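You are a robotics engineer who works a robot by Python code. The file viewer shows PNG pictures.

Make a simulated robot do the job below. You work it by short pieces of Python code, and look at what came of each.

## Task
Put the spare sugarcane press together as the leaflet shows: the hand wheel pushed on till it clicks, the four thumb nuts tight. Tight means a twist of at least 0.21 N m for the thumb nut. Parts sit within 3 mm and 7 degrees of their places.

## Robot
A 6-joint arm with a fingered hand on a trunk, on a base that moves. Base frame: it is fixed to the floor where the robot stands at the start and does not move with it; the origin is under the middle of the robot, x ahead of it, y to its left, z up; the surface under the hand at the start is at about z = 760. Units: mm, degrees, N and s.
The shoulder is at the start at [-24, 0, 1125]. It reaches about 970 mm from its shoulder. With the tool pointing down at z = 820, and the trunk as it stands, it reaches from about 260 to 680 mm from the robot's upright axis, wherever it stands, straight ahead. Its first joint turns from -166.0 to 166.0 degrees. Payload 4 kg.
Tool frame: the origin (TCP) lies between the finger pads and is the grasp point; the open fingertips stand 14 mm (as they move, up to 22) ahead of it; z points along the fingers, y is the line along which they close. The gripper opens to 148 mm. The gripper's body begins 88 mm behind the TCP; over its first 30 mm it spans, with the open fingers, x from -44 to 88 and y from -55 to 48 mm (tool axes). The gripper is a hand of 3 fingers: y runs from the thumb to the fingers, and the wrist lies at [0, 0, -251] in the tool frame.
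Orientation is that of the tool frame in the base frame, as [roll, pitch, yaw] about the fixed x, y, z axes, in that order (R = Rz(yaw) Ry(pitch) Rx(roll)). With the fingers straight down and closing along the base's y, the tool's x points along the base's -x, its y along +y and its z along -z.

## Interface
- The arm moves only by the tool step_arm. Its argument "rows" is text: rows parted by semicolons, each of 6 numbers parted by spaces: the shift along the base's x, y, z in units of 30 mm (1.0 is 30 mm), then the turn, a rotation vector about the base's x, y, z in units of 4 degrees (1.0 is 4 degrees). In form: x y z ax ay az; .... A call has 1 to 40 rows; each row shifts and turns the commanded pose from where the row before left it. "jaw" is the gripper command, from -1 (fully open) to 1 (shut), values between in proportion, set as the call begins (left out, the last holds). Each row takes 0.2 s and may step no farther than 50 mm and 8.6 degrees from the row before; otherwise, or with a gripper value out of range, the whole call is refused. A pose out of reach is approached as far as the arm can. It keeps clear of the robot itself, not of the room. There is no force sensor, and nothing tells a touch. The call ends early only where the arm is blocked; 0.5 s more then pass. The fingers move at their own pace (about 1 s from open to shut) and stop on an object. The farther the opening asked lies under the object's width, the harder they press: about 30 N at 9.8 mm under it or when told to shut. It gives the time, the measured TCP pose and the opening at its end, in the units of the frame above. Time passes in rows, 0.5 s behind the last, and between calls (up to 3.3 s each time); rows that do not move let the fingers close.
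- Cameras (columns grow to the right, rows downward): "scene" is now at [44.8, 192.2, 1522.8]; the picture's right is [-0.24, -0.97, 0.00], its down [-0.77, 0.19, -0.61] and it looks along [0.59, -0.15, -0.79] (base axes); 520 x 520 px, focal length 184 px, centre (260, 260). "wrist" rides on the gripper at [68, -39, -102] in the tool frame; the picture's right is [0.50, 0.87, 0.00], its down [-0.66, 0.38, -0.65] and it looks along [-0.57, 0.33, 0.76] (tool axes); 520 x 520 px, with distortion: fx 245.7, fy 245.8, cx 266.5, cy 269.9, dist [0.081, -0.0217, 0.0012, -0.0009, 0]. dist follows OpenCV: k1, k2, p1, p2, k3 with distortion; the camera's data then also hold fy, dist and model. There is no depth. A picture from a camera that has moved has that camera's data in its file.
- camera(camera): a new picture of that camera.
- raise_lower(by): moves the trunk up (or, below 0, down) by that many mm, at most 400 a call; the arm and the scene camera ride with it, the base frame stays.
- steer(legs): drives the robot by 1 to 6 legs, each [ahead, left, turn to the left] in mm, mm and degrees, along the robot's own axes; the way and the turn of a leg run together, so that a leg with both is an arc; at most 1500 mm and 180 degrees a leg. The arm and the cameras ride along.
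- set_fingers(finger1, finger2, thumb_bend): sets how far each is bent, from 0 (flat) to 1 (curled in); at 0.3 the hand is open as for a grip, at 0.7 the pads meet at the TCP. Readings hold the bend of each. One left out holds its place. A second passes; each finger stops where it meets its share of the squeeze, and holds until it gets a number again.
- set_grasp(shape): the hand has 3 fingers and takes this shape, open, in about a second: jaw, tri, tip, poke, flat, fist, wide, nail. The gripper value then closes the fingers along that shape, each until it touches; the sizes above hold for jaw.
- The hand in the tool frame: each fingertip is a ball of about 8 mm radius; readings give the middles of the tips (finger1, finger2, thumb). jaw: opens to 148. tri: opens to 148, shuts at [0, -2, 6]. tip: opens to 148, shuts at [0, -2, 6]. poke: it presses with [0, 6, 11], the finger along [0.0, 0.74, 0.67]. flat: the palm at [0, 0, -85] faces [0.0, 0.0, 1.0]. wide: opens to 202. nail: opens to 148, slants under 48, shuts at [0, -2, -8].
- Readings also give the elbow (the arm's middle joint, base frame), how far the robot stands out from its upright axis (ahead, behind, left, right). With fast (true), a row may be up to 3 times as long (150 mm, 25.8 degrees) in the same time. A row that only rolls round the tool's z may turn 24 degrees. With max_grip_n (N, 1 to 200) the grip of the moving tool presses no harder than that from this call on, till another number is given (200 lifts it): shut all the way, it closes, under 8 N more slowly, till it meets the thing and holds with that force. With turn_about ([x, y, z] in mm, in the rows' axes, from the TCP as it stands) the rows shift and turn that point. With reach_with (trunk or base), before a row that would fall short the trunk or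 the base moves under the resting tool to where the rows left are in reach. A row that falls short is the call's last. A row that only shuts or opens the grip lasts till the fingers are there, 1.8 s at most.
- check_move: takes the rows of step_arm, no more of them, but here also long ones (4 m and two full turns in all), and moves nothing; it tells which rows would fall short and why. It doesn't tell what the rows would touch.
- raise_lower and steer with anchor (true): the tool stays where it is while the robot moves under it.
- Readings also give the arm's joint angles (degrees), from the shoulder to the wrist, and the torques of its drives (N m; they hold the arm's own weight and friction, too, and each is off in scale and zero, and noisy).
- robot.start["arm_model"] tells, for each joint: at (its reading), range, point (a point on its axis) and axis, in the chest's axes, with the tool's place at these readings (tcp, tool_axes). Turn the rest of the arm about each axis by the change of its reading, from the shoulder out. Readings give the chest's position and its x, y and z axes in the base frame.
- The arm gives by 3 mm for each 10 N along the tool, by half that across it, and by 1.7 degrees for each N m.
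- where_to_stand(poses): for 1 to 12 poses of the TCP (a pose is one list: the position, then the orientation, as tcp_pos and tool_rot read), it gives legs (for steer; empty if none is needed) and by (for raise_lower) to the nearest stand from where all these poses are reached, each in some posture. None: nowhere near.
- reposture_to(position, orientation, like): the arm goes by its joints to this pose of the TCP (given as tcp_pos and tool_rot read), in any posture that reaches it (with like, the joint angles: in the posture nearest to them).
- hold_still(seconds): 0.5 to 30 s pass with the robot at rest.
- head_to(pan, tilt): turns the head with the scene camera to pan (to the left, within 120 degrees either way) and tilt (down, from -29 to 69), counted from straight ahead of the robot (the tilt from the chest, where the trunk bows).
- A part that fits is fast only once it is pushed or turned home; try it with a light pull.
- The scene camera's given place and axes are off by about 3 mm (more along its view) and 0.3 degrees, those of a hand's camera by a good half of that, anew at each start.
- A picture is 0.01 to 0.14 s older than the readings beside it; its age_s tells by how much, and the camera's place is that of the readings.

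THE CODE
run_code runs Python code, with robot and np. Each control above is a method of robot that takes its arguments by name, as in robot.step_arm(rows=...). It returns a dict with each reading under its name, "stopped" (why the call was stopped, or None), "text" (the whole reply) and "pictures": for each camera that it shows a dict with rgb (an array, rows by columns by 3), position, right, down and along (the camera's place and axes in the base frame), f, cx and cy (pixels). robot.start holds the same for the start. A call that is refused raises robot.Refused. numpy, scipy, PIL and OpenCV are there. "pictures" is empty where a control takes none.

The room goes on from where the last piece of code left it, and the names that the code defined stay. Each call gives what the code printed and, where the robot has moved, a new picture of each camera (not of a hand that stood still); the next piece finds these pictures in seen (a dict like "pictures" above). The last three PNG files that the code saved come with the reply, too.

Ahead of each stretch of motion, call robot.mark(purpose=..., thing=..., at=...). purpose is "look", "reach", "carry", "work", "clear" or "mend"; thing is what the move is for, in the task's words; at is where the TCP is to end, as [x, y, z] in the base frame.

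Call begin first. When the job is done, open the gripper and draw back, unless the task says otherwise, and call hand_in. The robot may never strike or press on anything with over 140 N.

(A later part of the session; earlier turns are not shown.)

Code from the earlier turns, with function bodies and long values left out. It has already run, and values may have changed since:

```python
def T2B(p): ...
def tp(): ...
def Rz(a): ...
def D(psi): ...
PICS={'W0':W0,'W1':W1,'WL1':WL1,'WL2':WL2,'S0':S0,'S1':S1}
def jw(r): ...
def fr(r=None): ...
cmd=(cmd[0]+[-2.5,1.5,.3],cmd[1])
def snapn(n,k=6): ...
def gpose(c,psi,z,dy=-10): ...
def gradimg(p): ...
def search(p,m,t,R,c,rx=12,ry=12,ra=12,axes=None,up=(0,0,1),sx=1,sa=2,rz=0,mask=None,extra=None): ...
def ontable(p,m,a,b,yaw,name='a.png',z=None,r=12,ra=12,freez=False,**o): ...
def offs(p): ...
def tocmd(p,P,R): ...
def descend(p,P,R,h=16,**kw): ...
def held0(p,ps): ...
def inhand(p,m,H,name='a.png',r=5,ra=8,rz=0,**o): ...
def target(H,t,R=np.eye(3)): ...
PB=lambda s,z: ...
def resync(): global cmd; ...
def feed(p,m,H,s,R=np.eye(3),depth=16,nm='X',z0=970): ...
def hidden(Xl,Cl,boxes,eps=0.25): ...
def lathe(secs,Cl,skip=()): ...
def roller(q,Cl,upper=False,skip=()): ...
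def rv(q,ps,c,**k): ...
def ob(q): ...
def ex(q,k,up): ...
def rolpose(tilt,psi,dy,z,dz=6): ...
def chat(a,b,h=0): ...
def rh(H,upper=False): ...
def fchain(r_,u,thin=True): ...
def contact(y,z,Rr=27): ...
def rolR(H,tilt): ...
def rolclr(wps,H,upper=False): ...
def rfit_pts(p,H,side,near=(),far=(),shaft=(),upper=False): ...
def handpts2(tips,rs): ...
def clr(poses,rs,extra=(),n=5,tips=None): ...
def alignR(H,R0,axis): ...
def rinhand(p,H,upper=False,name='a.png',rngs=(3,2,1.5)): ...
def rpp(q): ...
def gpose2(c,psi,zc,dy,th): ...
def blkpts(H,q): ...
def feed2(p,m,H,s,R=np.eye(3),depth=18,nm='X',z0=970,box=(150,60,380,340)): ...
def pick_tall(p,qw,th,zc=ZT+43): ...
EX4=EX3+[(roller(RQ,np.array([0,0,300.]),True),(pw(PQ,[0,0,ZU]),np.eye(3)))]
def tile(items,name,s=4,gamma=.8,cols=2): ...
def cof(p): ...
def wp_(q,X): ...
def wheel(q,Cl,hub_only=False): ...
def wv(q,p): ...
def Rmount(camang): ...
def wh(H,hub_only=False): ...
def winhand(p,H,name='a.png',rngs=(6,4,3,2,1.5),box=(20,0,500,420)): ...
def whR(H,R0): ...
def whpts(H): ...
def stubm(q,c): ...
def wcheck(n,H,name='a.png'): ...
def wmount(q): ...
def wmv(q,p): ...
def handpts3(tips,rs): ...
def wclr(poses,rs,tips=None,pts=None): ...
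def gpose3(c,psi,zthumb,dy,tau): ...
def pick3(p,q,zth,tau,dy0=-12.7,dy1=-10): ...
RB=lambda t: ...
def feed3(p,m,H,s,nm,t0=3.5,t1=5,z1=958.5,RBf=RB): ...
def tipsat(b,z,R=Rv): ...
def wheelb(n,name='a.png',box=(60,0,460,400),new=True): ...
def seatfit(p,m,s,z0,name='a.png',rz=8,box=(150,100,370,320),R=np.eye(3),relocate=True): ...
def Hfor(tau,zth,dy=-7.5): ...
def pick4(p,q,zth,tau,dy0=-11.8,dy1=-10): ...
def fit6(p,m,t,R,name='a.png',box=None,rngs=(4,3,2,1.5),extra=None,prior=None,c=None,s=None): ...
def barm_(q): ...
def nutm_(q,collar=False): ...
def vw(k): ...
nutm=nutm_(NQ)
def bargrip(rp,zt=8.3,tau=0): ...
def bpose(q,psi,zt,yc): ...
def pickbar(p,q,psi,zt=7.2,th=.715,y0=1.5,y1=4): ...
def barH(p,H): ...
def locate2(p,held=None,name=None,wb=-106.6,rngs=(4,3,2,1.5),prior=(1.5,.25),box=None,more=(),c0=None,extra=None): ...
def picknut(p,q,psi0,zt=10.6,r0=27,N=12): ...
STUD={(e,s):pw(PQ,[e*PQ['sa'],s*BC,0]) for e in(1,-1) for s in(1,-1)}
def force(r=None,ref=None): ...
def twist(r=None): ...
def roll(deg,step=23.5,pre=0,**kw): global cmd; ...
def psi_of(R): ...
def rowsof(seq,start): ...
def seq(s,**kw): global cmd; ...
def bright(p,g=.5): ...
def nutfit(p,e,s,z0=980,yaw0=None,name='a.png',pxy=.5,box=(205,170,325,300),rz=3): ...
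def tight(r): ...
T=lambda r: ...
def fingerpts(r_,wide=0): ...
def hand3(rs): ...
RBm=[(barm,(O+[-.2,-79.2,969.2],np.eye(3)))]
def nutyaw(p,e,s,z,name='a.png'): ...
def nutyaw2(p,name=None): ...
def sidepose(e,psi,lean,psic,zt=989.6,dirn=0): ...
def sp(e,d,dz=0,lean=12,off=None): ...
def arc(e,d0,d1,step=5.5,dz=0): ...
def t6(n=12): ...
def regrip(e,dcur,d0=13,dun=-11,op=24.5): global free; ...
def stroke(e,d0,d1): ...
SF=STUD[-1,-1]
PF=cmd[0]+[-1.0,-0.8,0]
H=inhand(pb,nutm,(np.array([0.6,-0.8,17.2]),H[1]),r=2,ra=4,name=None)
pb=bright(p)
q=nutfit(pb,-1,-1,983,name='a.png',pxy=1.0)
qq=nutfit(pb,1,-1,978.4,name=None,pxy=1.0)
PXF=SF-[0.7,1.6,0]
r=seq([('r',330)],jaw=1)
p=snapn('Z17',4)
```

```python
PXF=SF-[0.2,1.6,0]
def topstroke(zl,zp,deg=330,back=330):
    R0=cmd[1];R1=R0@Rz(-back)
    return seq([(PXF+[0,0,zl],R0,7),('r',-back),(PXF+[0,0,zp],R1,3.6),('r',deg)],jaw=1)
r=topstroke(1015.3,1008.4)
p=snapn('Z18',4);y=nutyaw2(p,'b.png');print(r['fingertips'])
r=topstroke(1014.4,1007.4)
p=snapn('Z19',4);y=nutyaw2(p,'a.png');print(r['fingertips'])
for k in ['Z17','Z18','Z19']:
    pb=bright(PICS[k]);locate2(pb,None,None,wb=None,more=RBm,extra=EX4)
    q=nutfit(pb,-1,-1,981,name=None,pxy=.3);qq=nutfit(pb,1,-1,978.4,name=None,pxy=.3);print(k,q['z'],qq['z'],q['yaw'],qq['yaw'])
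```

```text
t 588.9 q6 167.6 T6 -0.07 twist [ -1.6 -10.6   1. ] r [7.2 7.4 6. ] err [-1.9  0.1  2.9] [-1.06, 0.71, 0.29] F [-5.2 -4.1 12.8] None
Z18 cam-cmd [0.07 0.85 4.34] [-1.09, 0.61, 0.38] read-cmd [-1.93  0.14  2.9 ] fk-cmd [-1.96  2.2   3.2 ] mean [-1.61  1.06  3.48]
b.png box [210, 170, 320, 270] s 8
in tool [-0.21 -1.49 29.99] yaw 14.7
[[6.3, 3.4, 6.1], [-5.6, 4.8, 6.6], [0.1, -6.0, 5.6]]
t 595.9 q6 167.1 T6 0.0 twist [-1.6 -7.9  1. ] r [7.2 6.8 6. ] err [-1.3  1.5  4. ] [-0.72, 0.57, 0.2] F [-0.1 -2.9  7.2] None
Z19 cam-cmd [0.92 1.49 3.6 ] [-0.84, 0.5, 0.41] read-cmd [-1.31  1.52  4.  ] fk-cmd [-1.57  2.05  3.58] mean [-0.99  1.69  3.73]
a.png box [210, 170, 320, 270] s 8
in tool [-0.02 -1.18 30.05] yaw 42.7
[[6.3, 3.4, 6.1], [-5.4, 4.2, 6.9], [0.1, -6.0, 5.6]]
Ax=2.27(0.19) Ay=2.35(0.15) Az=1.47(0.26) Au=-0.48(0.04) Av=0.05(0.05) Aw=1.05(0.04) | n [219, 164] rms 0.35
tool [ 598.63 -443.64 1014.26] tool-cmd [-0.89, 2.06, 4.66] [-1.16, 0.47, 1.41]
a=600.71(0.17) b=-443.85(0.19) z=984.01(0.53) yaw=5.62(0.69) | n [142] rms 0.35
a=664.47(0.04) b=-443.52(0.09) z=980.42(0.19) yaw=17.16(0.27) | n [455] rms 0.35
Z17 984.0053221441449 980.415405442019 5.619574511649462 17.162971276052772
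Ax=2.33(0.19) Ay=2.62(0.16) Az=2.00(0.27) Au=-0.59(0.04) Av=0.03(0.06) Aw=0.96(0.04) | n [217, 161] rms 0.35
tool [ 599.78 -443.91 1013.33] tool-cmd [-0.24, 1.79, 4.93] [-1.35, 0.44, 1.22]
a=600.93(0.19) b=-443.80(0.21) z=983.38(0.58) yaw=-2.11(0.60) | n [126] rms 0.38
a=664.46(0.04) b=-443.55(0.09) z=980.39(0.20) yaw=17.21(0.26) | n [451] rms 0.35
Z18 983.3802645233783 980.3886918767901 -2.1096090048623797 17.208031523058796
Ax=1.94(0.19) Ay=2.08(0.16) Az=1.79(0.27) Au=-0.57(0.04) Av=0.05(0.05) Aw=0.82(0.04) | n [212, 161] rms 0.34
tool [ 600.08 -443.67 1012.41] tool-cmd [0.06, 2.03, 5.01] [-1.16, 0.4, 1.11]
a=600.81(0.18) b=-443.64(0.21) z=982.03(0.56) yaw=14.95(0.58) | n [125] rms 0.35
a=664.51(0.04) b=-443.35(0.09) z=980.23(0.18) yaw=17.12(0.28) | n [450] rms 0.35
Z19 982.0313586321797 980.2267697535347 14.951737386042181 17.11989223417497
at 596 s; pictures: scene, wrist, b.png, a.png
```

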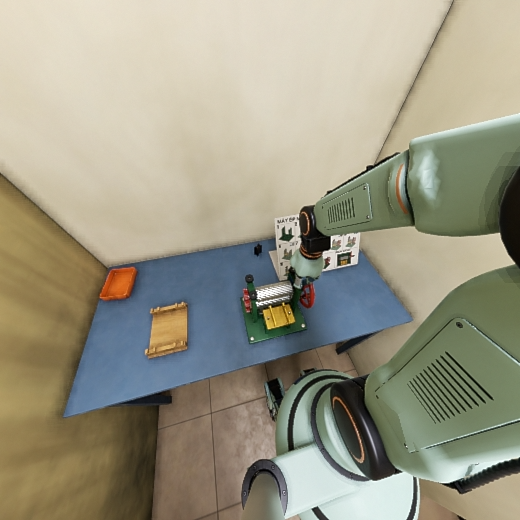

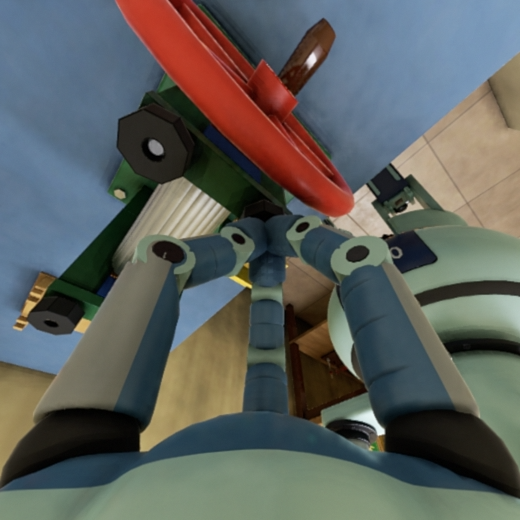

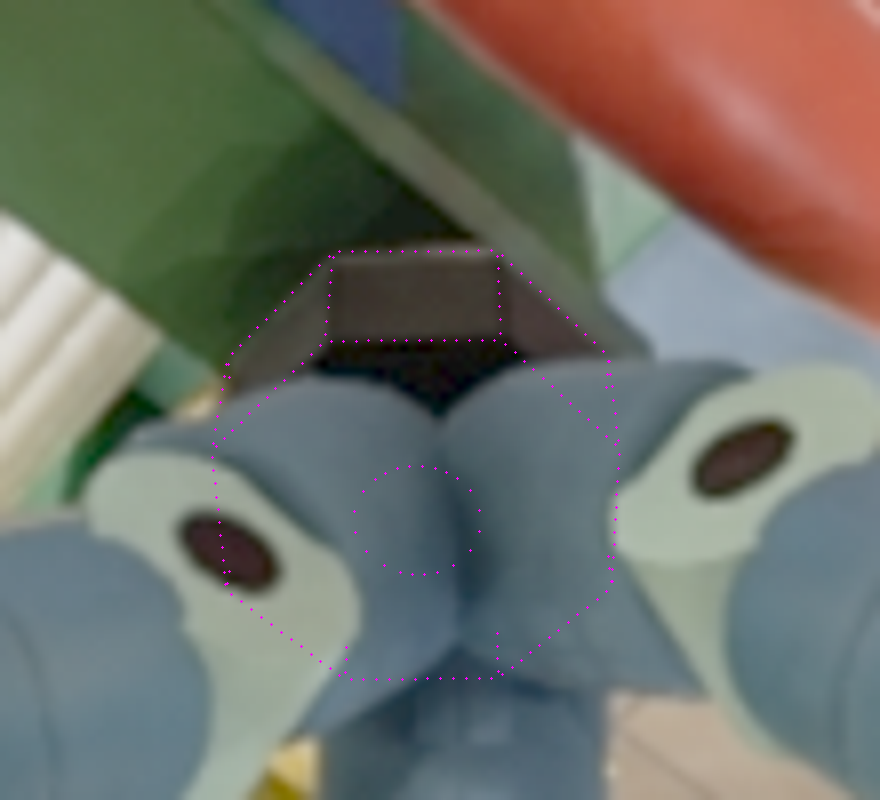

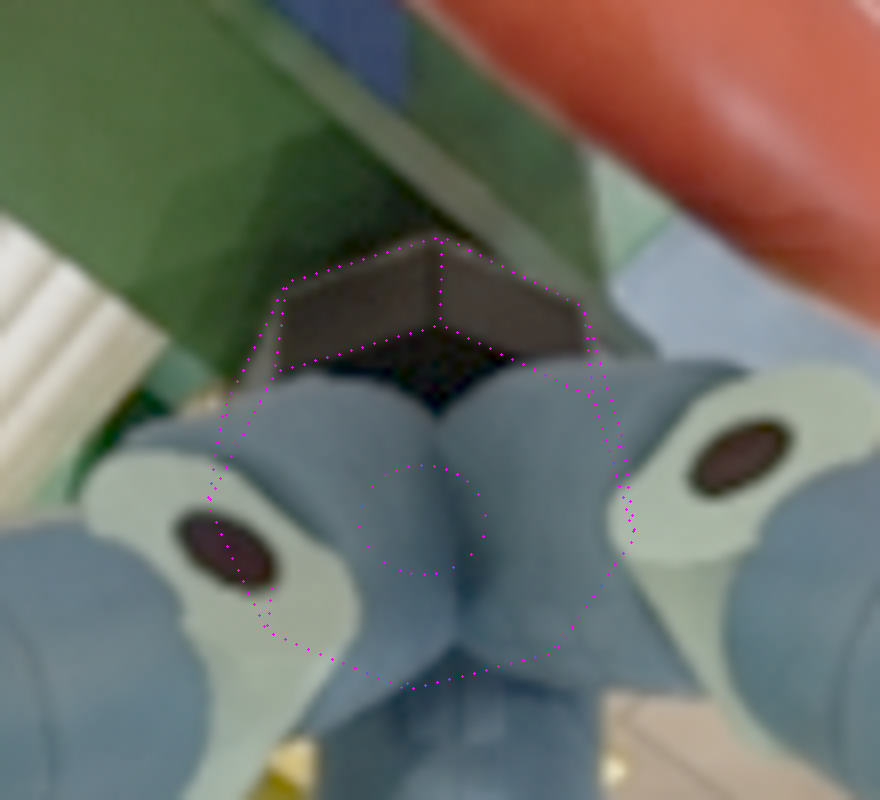

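```python
r=topstroke(1013.5,1006.2)
p=snapn('Z20',4);y=nutyaw2(p,'a.png');print(r['fingertips'])
for k in ['Z20']:
    pb=bright(PICS[k]);locate2(pb,None,None,wb=None,more=RBm,extra=EX4)
    q=nutfit(pb,-1,-1,980,name=None,pxy=.3);qq=nutfit(pb,1,-1,978.4,name=None,pxy=.3);print(k,q['z'],qq['z'],q['yaw'],qq['yaw'])
for d in (-24,-20,-16,-11,-5,0,5,10,15,20):
    P,R=sidepose(-1,-173+d,12,-173)
    print(d,P.round(1),wclr([(P,R)],[20]*3),wclr([(P,R)],[24]*3),clr([(P,R)],[24]*3,n=2))
```

```text
t 603.1 q6 166.8 T6 0.05 twist [-1.6 -7.9  1. ] r [7.2 6.8 6. ] err [-1.5  1.   4.1] [-0.78, 0.36, 0.3] F [-2.  -2.7 10.1] None
Z20 cam-cmd [0.88 1.72 4.48] [-0.78, 0.41, 0.45] read-cmd [-1.45  1.04  4.1 ] fk-cmd [-1.62  2.39  3.89] mean [-1.07  1.72  4.16]
a.png box [210, 170, 320, 270] s 8
in tool [ 2.62  3.96 29.03] yaw 21.6
[[6.3, 3.4, 6.1], [-5.4, 4.2, 6.9], [0.1, -6.0, 5.6]]
Ax=1.65(0.18) Ay=1.94(0.16) Az=1.85(0.27) Au=-0.55(0.04) Av=-0.05(0.05) Aw=0.87(0.04) | n [209, 161] rms 0.35
tool [ 599.84 -443.78 1011.63] tool-cmd [-0.18, 1.92, 5.43] [-1.09, 0.24, 1.18]
a=600.75(0.18) b=-443.77(0.22) z=981.52(0.58) yaw=-3.88(0.63) | n [122] rms 0.36
a=664.51(0.04) b=-443.45(0.09) z=980.35(0.19) yaw=17.23(0.26) | n [459] rms 0.35
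Z20 981.5170151547248 980.3535066158435 -3.8785643299803283 17.233489438654004
-24 [ 600.7 -443.   995.5] (0.0, 'tip', [-11.0, -98.0, 1006.0]) (-2.4, 'tip', [-8.0, -100.0, 1007.0]) [('barR/tip', 4.8), ('stud/tip', 10.2)]
-20 [ 600.6 -442.9  995.5] (1.5, 'tip', [-9.0, -96.0, 1006.0]) (-0.7, 'tip', [-7.0, -99.0, 1007.0]) [('barR/tip', 5.1), ('stud/tip', 10.2)]
-16 [ 600.6 -442.9  995.5] (3.1, 'tip', [-8.0, -95.0, 1006.0]) (1.0, 'tip', [-5.0, -97.0, 1007.0]) [('barR/tip', 4.6), ('stud/tip', 10.2)]
-11 [ 600.5 -442.9  995.5] (5.2, 'tip', [-7.0, -92.0, 1006.0]) (3.3, 'tip', [-4.0, -94.0, 1007.0]) [('barR/tip', 4.1), ('stud/tip', 10.3)]
-5 [ 600.3 -442.9  995.5] (7.8, 'tip', [-6.0, -90.0, 1006.0]) (6.3, 'tip', [-2.0, -91.0, 1007.0]) [('barR/tip', 3.7), ('stud/tip', 10.4)]
0 [ 600.2 -442.9  995.5] (7.6, 'tip', [-48.0, -91.0, 992.0]) (5.8, 'tip', [-51.0, -93.0, 993.0]) [('barR/tip', 3.7), ('stud/tip', 10.3)]
5 [ 600.1 -442.9  995.5] (6.1, 'tip', [-47.0, -92.0, 992.0]) (4.1, 'tip', [-50.0, -95.0, 993.0]) [('barR/tip', 3.7), ('stud/tip', 10.2)]
10 [ 600.  -442.9  995.5] (4.7, 'tip', [-48.0, -94.0, 996.0]) (2.4, 'tip', [-49.0, -96.0, 993.0]) [('barR/tip', 3.7), ('stud/tip', 10.2)]
15 [ 599.9 -442.9  995.5] (3.2, 'tip', [-46.0, -96.0, 996.0]) (0.8, 'tip', [-47.0, -98.0, 993.0]) [('barR/tip', 3.7), ('nutRB/tip', 9.9)]
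20 [ 599.8 -442.9  995.5] (1.9, 'tip', [-45.0, -97.0, 996.0]) (-0.6, 'tip', [-45.0, -99.0, 993.0]) [('barR/tip', 3.3), ('nutRB/tip', 9.9)]
at 603 s; pictures: scene, wrist, a.png
```

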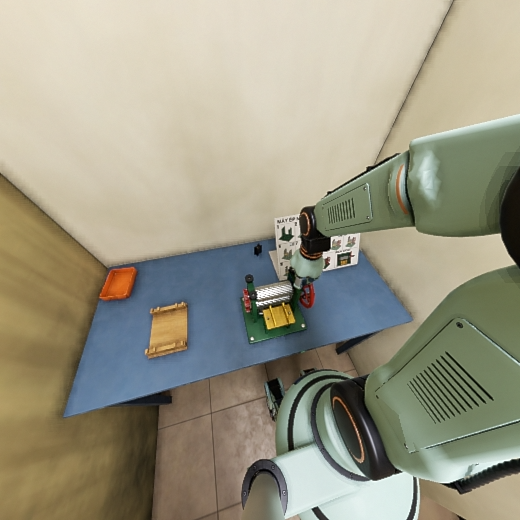

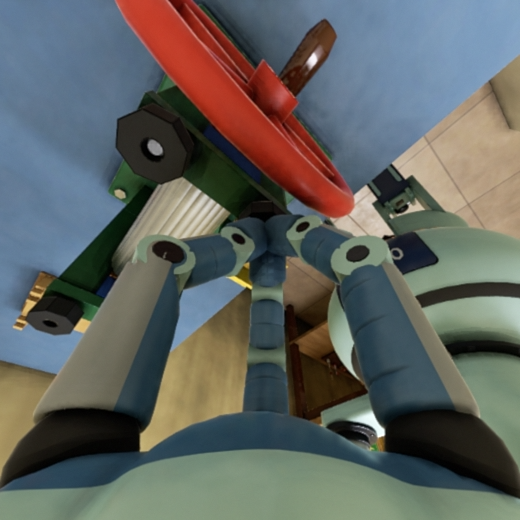

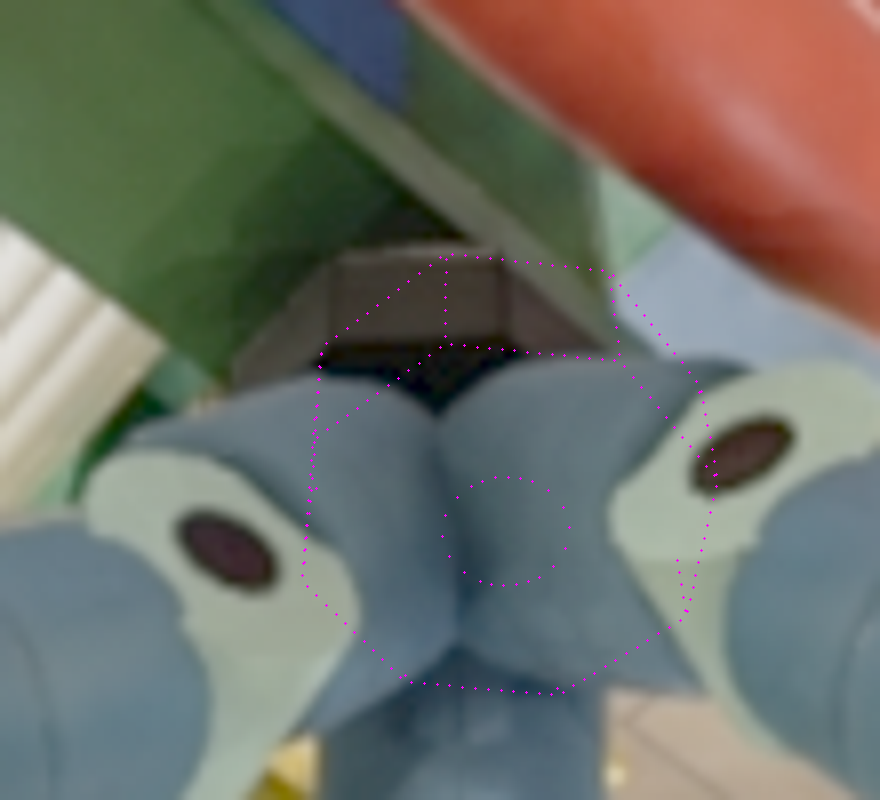

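```python
r=topstroke(1012.8,1006.0,deg=36,back=133)
print(psi_of(cmd[1]))
p=snapn('Z21',4);pb=bright(p);locate2(pb,None,None,wb=None,more=RBm,extra=EX4)
q=nutfit(pb,-1,-1,980,name='a.png',pxy=.3);qq=nutfit(pb,1,-1,978.4,name='b.png',pxy=.3,box=(130,60,400,330));print(q['z'],qq['z'],q['yaw'],qq['yaw'])
```

```text
t 605.7 q6 69.4 T6 0.04 twist [-1.6 -7.9  1. ] r [7.2 6.8 6. ] err [ 1.  -0.7  4. ] [-0.7, -1.07, 0.49] F [-0.9 -4.4 11.7] None
-161.99999999999997
Z21 cam-cmd [-0.14 -0.74  5.36] [-0.71, -1.08, 0.54] read-cmd [ 1.04 -0.75  4.  ] fk-cmd [0.04 0.68 4.16] mean [-0.02 -0.27  4.51]
Ax=0.23(0.22) Ay=-0.52(0.30) Az=-1.76(0.34) Au=0.21(0.07) Av=-0.04(0.04) Aw=0.52(0.05) | n [163, 151] rms 0.32
tool [ 600.8  -446.56 1008.51] tool-cmd [0.78, -0.86, 2.51] [-0.28, -0.79, 0.9]
a=601.01(0.19) b=-444.84(0.18) z=978.59(0.53) yaw=-7.90(0.53) | n [142] rms 0.35
a.png box [205, 170, 325, 300] s 8
a=664.58(0.05) b=-444.90(0.10) z=977.56(0.24) yaw=15.46(0.27) | n [422] rms 0.37
b.png box [130, 60, 400, 330] s 8
978.5908894272685 977.5619585195427 -7.903276416160998 15.457558540518878
at 606 s; pictures: scene, wrist, a.png
```

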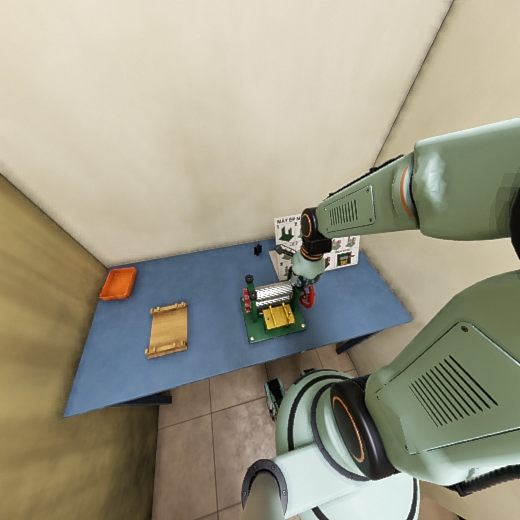

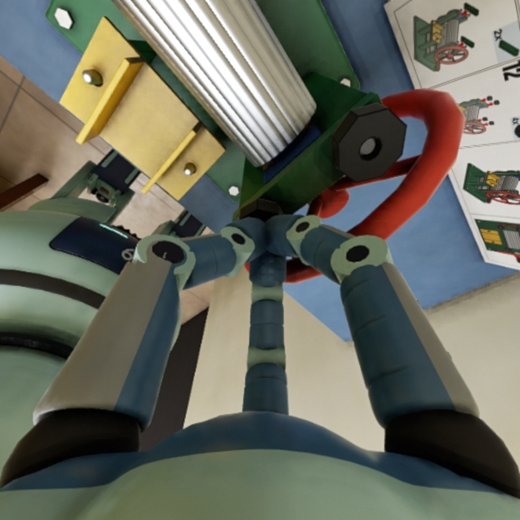

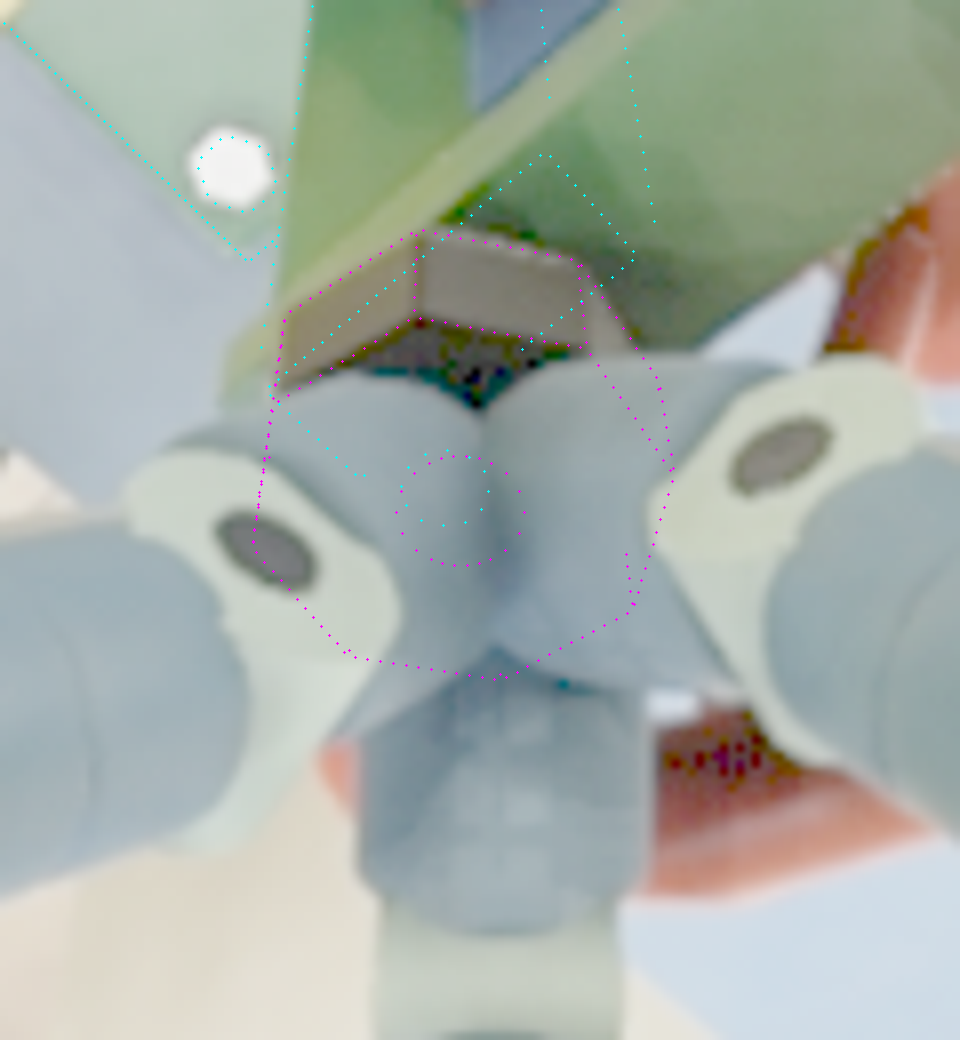

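```python
OFF=np.array([0.6,0.3,0.9])
Pa,Ra=sp(-1,10,20)
robot.mark(purpose='reach',thing='thumb nut',at=T2B(sp(-1,10)[0]).tolist())
r=seq([(cmd[0]+[0,0,7],cmd[1]),(Pa,Ra)],jaw=1,max_grip_n=30);free=r
p=snapn('Z22',4);pb=bright(p);locate2(pb,None,'b.png',wb=None,more=RBm,extra=EX4)
q=nutfit(pb,-1,-1,979,name='a.png',pxy=.5);qq=nutfit(pb,1,-1,978.4,name=None,pxy=.5);print(q['z'],qq['z'],q['yaw'],qq['yaw'])
```

```text
t 606.7 q6 96.6 T6 -0.1 twist [ -2.9 -15.7   1.5] r [5.3 5.6 3.9] err [-0.8  1.5  0.3] [-0.66, -1.2, 0.57] F [-1.9 -0.2  4.1] None
Z22 cam-cmd [1.05 1.08 0.85] [-0.68, -1.07, 0.59] read-cmd [-0.77  1.52  0.33] fk-cmd [-0.47  0.15  0.82] mean [-0.4   0.92  0.67]
Ax=1.24(0.22) Ay=0.44(0.26) Az=-0.59(0.24) Au=-0.12(0.07) Av=-0.04(0.04) Aw=-0.01(0.08) | n [147, 163] rms 0.31
tool [ 600.3  -442.   1014.78] tool-cmd [0.89, 1.18, 0.21] [-0.6, -0.79, 0.4]
b.png box [0, 0, 401, 254] s 2.99
a=600.75(0.19) b=-444.41(0.34) z=980.04(0.57) yaw=-8.59(0.57) | n [169] rms 0.35
a.png box [205, 170, 325, 300] s 8
a=664.70(0.04) b=-445.33(0.13) z=978.23(0.19) yaw=15.60(0.28) | n [416] rms 0.33
980.0388498810095 978.2334941815014 -8.585703117792791 15.597796236224925
at 607 s; pictures: scene, wrist, b.png, a.png
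```

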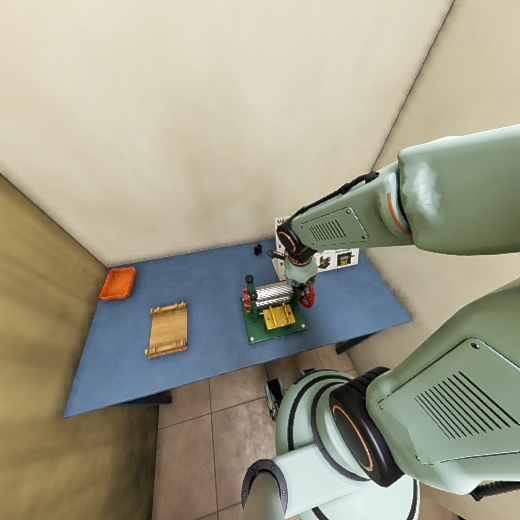

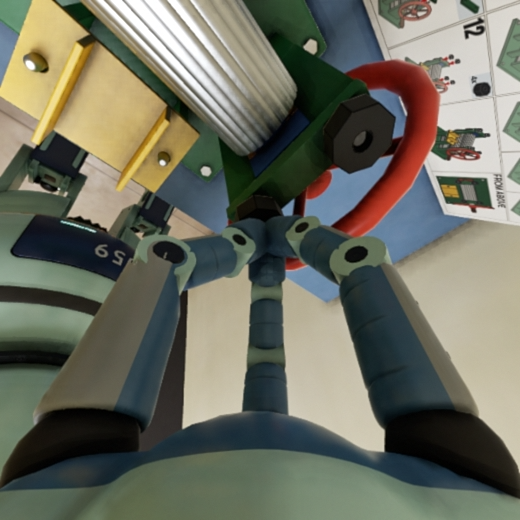

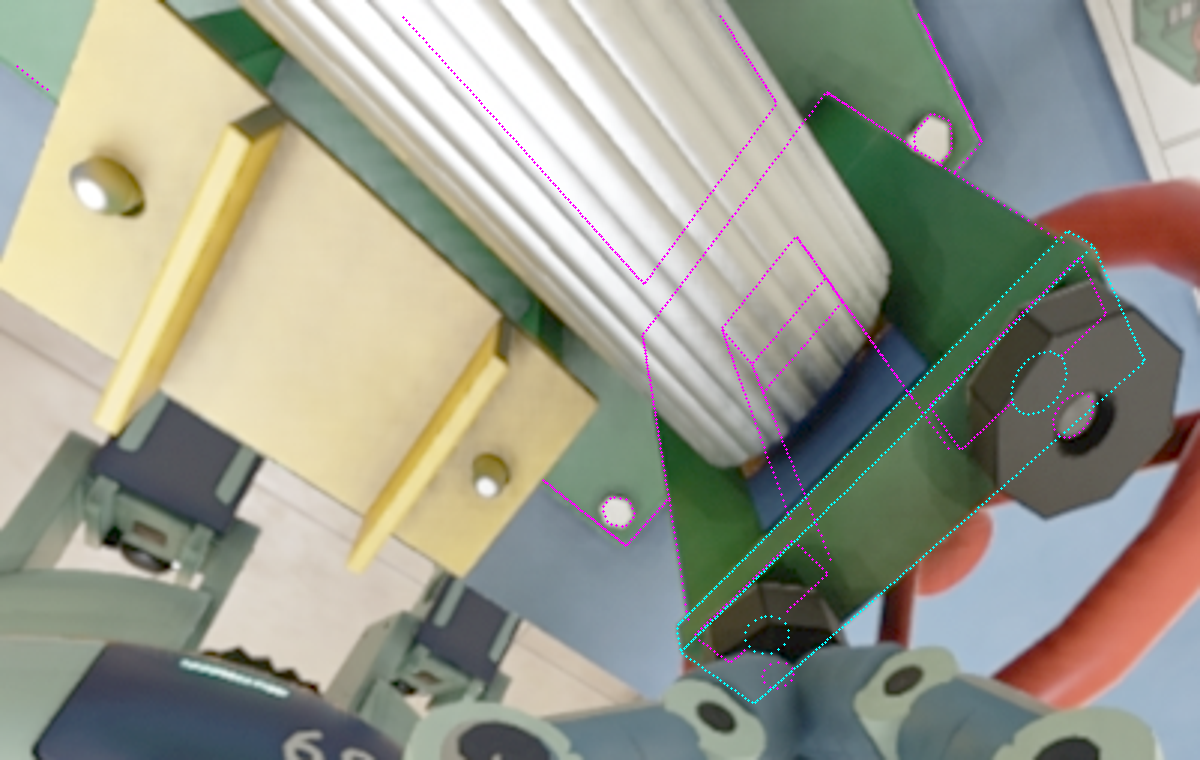

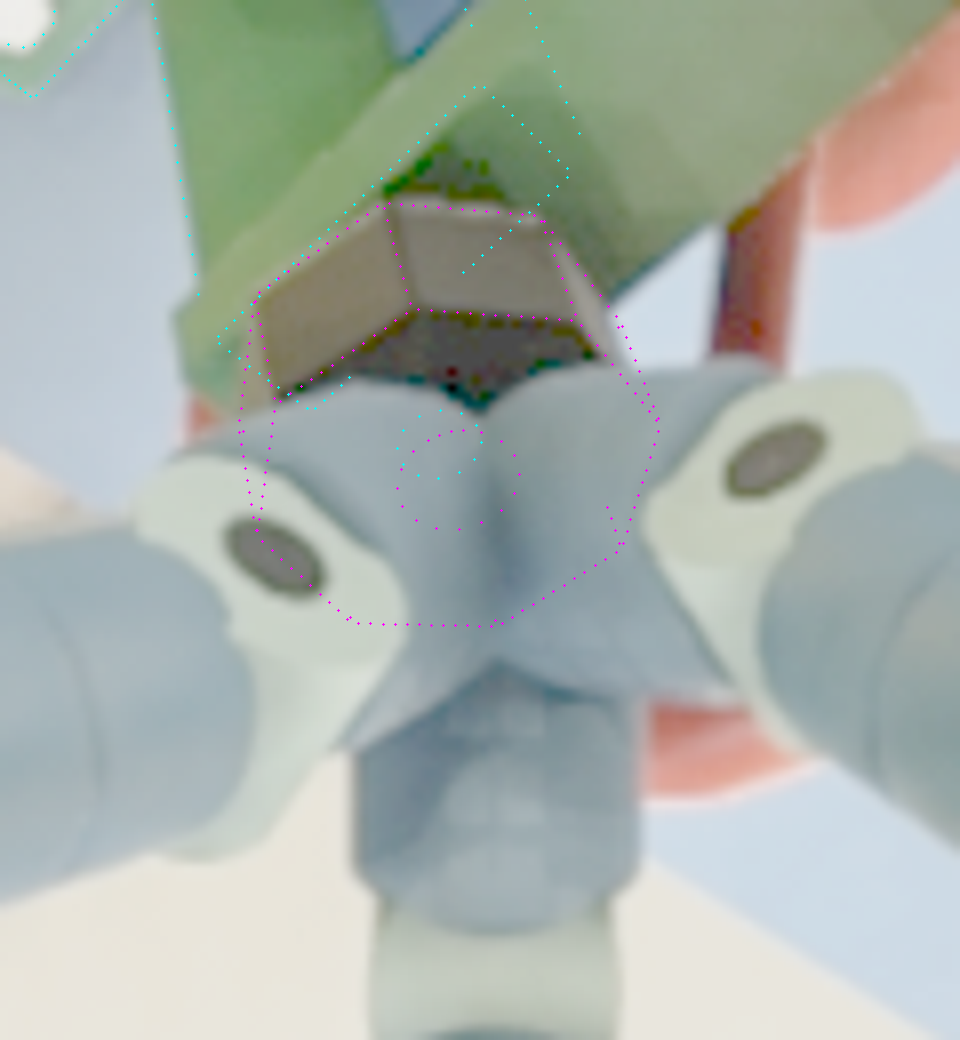

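```python
OFF=np.array([0.9,1.0,0.4])
r=seq([('z',),sp(-1,10,0)+(7,)],jaw=jw(24.5),max_grip_n=30);free=r
p=snapn('Z23',4);pb=bright(p);locate2(pb,None,None,wb=None,more=RBm,extra=EX4);q=nutfit(pb,-1,-1,978.4,name='b.png');print(q['yaw'],q['z'])
P,R=tp()
assert abs(P[2]-cmd[0][2])<2.5 and min(fr()[:,0])>21
robot.mark(purpose='work',thing='thumb nut',at=T2B(sp(-1,-21)[0]).tolist())
stroke(-1,10,-21)
p=snapn('Z24',4);pb=bright(p);locate2(pb,None,None,wb=None,more=RBm,extra=EX4);q=nutfit(pb,-1,-1,978.4,name='a.png');print(q['yaw'],q['z'])
```

```text
t 608.5 q6 98.2 T6 0.0 twist [-1.3  1.   1.7] r [24.7 23.9 24.1] err [-1.4  1.  -0.3] [-0.63, -0.98, 0.37] F [ 3.1 -1.4 -4.2] None
Z23 cam-cmd [0.48 1.66 0.79] [-0.53, -1.02, 0.5] read-cmd [-1.35  1.02 -0.27] fk-cmd [-1.01  0.47  1.53] mean [-0.96  1.05  0.68]
Ax=0.95(0.21) Ay=-0.49(0.24) Az=0.54(0.22) Au=-0.01(0.06) Av=0.12(0.04) Aw=-0.02(0.09) | n [150, 150] rms 0.33
tool [ 598.87 -443.31  996.4 ] tool-cmd [-0.23, 0.57, 1.33] [-0.38, -0.59, 0.32]
a=600.58(0.17) b=-444.68(0.24) z=979.66(0.31) yaw=-8.22(0.40) | n [240] rms 0.39
b.png box [205, 170, 325, 300] s 8
-8.2222233551233 979.6567665940695
t 610.9 q6 123.1 T6 0.06 twist [0.  2.9 0.9] r [19.2 18.4 18.3] err [-1.4  1.4 -0.5] [-0.68, -0.3, 0.66] F [-2.   3.2 -5.7] None
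Z24 cam-cmd [-0.35  2.25  0.56] [-0.65, -0.44, 0.72] read-cmd [-1.39  1.42 -0.47] fk-cmd [-1.04  1.12  0.39] mean [-1.26  1.6   0.16]
Ax=-0.37(0.13) Ay=1.22(0.17) Az=-0.45(0.26) Au=0.06(0.05) Av=-0.21(0.04) Aw=0.76(0.07) | n [115, 178] rms 0.31
tool [ 599.01 -442.08  994.44] tool-cmd [-0.76, 1.86, -0.62] [-0.39, -0.53, 1.27]
a=600.79(0.30) b=-443.91(0.19) z=979.87(0.41) yaw=3.32(0.58) | n [111] rms 0.39
a.png box [205, 170, 325, 300] s 8
3.318279163422278 979.8743008514983
at 611 s; pictures: scene, wrist, b.png, a.png
```

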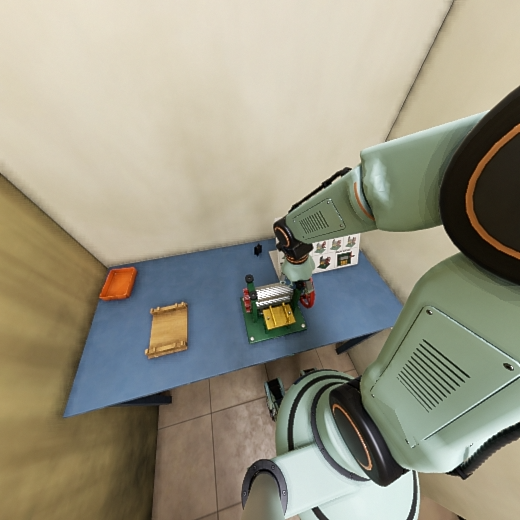

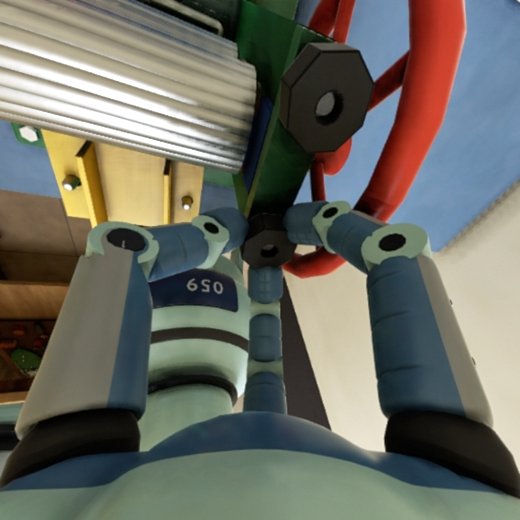

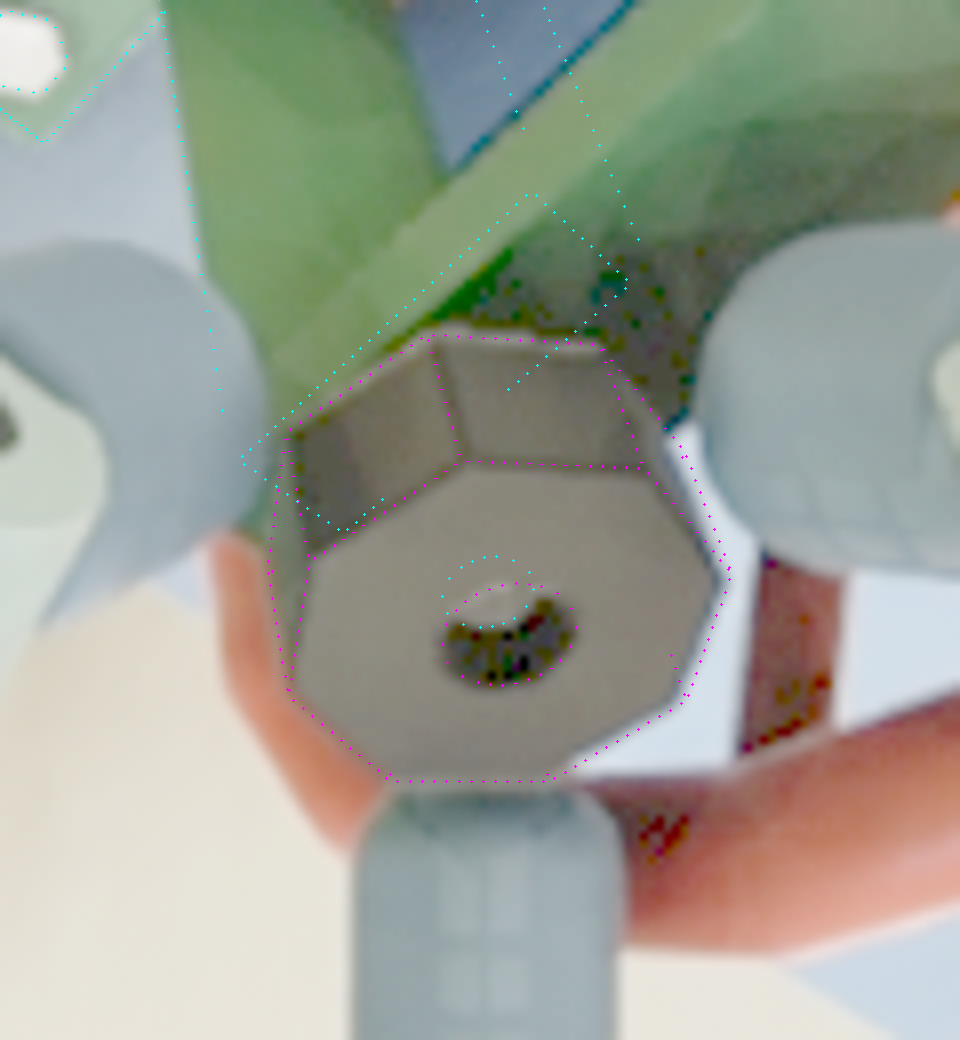

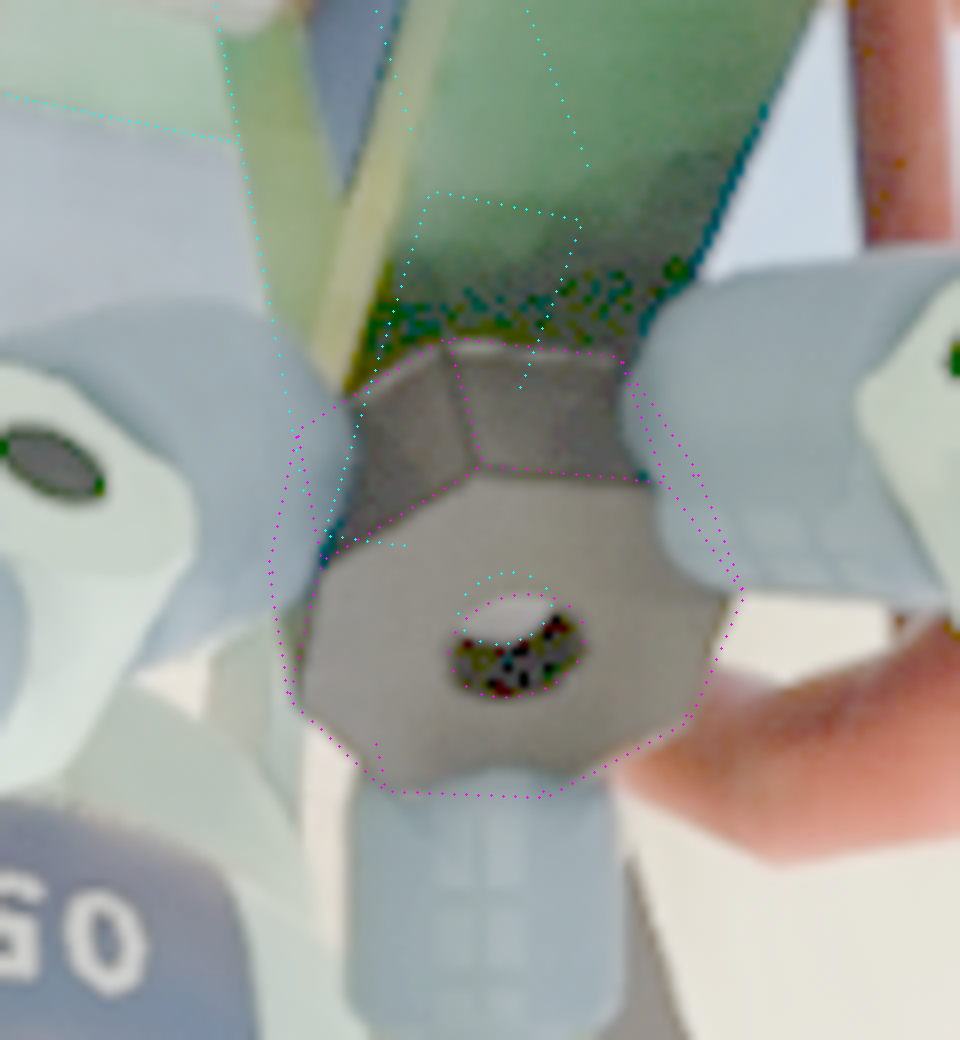

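```python
def look(n,name='a.png'):
    p=snapn(n,4);pb=bright(p);locate2(pb,None,None,wb=None,more=RBm,extra=EX4);q=nutfit(pb,-1,-1,978.4,name=name);print('YAW',q['yaw']%45,q['z'])
    tips=np.array(p['rd']['fingertips']);print('rim',wclr([pb['loc']],np.hypot(tips[:,0],tips[:,1]),tips=tips));return p
regrip(-1,-21,d0=10,dun=-14)
p=look('Z25',None)
stroke(-1,10,-21)
p=look('Z26')
```

```text
t 611.4 q6 118.0 T6 -0.07 twist [1.3 4.8 0.6] r [18.5 18.1 18.9] err [-1.1  0.9 -0.5] [-0.56, -0.59, -0.14] F [ 0.6  3.5 -8.2] None
t 613.0 q6 98.1 T6 -0.08 twist [2.6 3.9 0.3] r [22.1 22.7 22.1] err [-0.4  0.5  0.3] [-0.66, -0.88, 0.57] F [-0.1  1.9 -1.2] None
Z25 cam-cmd [2.5  0.42 0.64] [-0.66, -0.93, 0.67] read-cmd [-0.45  0.54  0.33] fk-cmd [-0.58  0.03  1.  ] mean [0.16 0.33 0.66]
Ax=0.61(0.20) Ay=0.05(0.23) Az=-0.35(0.22) Au=-0.06(0.06) Av=0.15(0.04) Aw=-0.29(0.09) | n [153, 149] rms 0.33
tool [ 599.24 -443.34  995.58] tool-cmd [0.14, 0.53, 0.51] [-0.53, -0.49, 0.18]
a=599.89(0.18) b=-445.44(0.24) z=978.91(0.33) yaw=6.51(0.35) | n [211] rms 0.36
YAW 6.511468298548793 978.9089559295662
rim (4.1, 'tip', [-49.0, -95.0, 993.0])
t 614.9 q6 124.0 T6 0.26 twist [-2.4 -8.3 -0.3] r [20.3 18.2 18.9] err [-1.4  1.  -0.6] [-1.19, -0.69, 0.57] F [ 3.3 -3.7 -7.6] None
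Z26 cam-cmd [-0.85  1.49 -0.59] [-1.02, -0.67, 0.66] read-cmd [-1.41  1.01 -0.57] fk-cmd [-1.97 -0.2  -0.61] mean [-1.74  0.77 -0.59]
Ax=0.62(0.13) Ay=0.92(0.17) Az=-0.57(0.25) Au=-0.19(0.05) Av=-0.08(0.04) Aw=0.36(0.06) | n [115, 176] rms 0.29
tool [ 599.03 -443.05  993.94] tool-cmd [-0.74, 0.88, -1.13] [-0.9, -0.55, 0.82]
a=600.58(0.32) b=-444.07(0.16) z=980.34(0.39) yaw=-10.86(0.52) | n [121] rms 0.40
a.png box [205, 170, 325, 300] s 8
YAW 34.13817481612793 980.3391537396117
rim (1.6, 'tip', [-8.0, -97.0, 1009.0])
at 615 s; pictures: scene, wrist, a.png
```

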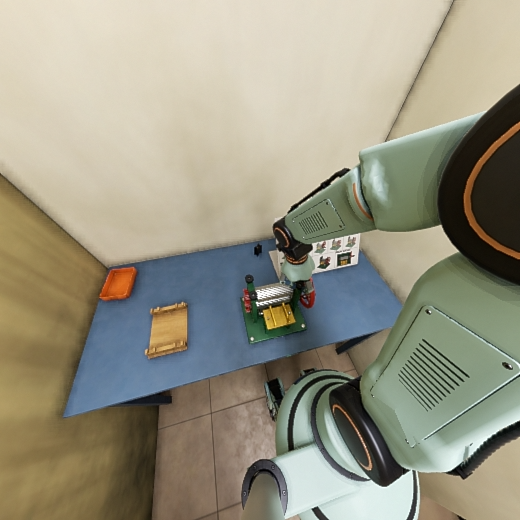

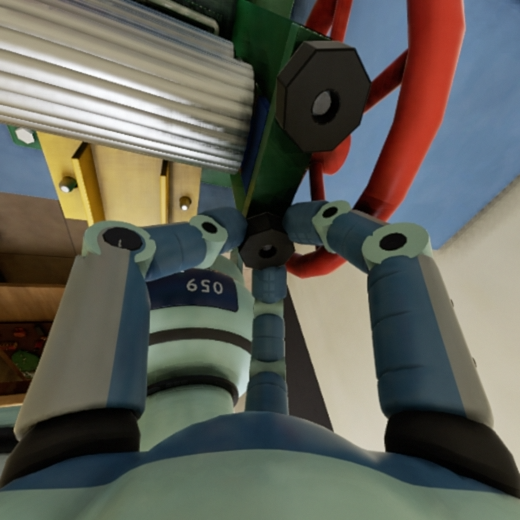

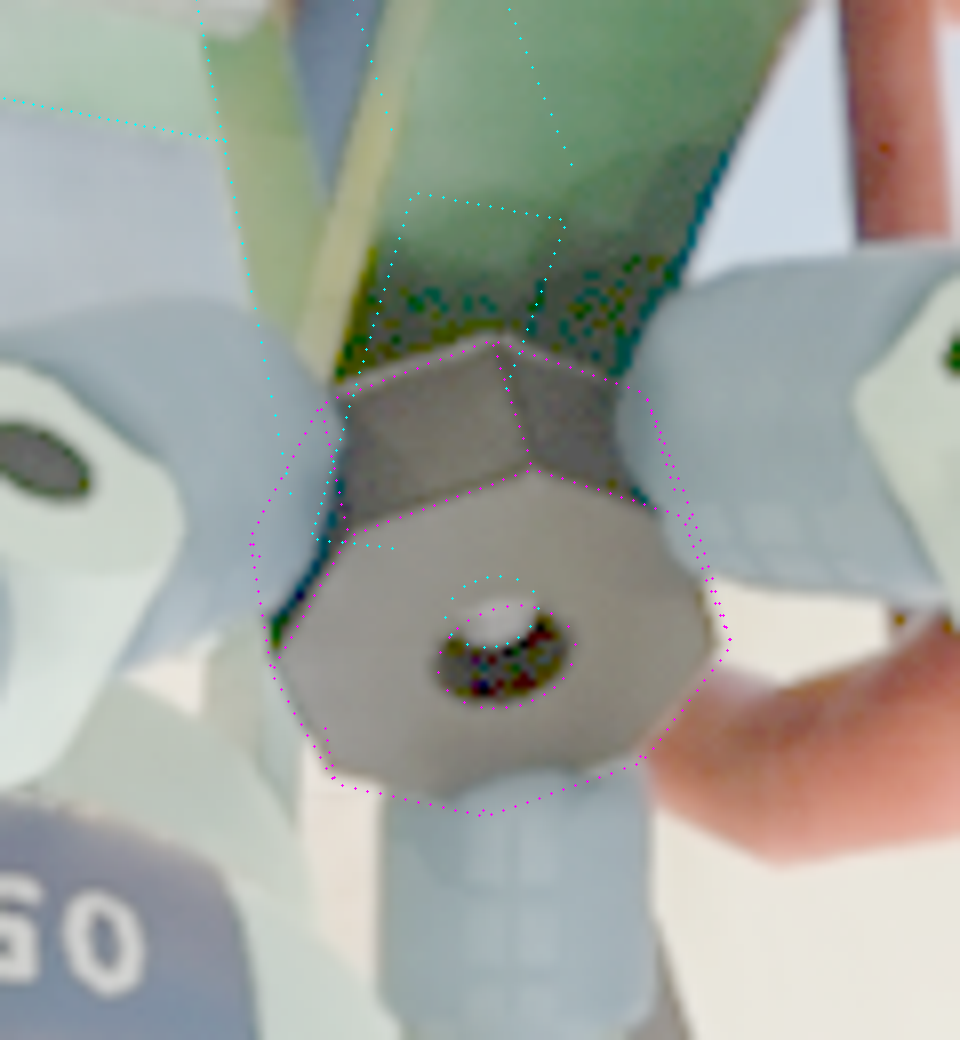

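```python
regrip(-1,-21,d0=11,dun=-14)
p=look('Z27',None)
stroke(-1,11,-17)
p=look('Z28')
```

```text
t 615.5 q6 118.2 T6 -0.07 twist [ 3.5 -4.  -0.3] r [19.2 17.9 18.9] err [-1.   0.7 -0.7] [-0.61, -0.98, 0.06] F [ 2.9 -2.2 -7.3] None
t 617.4 q6 97.6 T6 -0.02 twist [ 1.4 -3.5  0.5] r [21.3 21.  21.8] err [-0.4  1.8  0.5] [-0.65, -1.21, 0.17] F [-1.6 -0.8  2.2] None
Z27 cam-cmd [-0.52  2.34  0.8 ] [-0.52, -1.13, 0.25] read-cmd [-0.37  1.78  0.53] fk-cmd [0.82 1.8  0.71] mean [-0.36  1.97  0.68]
Ax=0.52(0.20) Ay=-1.40(0.24) Az=0.03(0.22) Au=0.02(0.07) Av=-0.04(0.04) Aw=-0.03(0.09) | n [153, 140] rms 0.32
tool [ 599.26 -443.25  995.73] tool-cmd [0.18, 0.63, 0.66] [-0.35, -0.83, 0.14]
a=600.54(0.22) b=-444.82(0.29) z=979.76(0.41) yaw=-12.91(0.47) | n [176] rms 0.39
YAW 32.093444544629115 979.7551813955107
rim (3.0, 'tip', [-46.0, -95.0, 993.0])
t 619.4 q6 120.3 T6 0.04 twist [ 0.1 -0.8  1.9] r [20.6 18.7 18.4] err [-0.8  1.6  0. ] [-0.81, -0.62, 0.26] F [ 1.5  0.6 -4.3] None
Z28 cam-cmd [0.2  1.49 1.34] [-0.54, -0.67, 0.38] read-cmd [-0.84  1.57  0.03] fk-cmd [ 0.09  1.98 -0.13] mean [-0.52  1.68  0.42]
Ax=-1.04(0.14) Ay=0.07(0.18) Az=-0.88(0.25) Au=-0.10(0.05) Av=-0.16(0.05) Aw=0.58(0.06) | n [117, 159] rms 0.31
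tool [ 598.85 -443.08  994.47] tool-cmd [-0.84, 0.82, -0.59] [-0.47, -0.63, 0.85]
a=600.87(0.27) b=-443.93(0.19) z=979.89(0.37) yaw=5.16(0.54) | n [123] rms 0.39
a.png box [205, 170, 325, 300] s 8
YAW 5.16221356738396 979.8946386575623
rim (2.9, 'tip', [-10.0, -95.0, 1006.0])
at 619 s; pictures: scene, wrist, a.png
```

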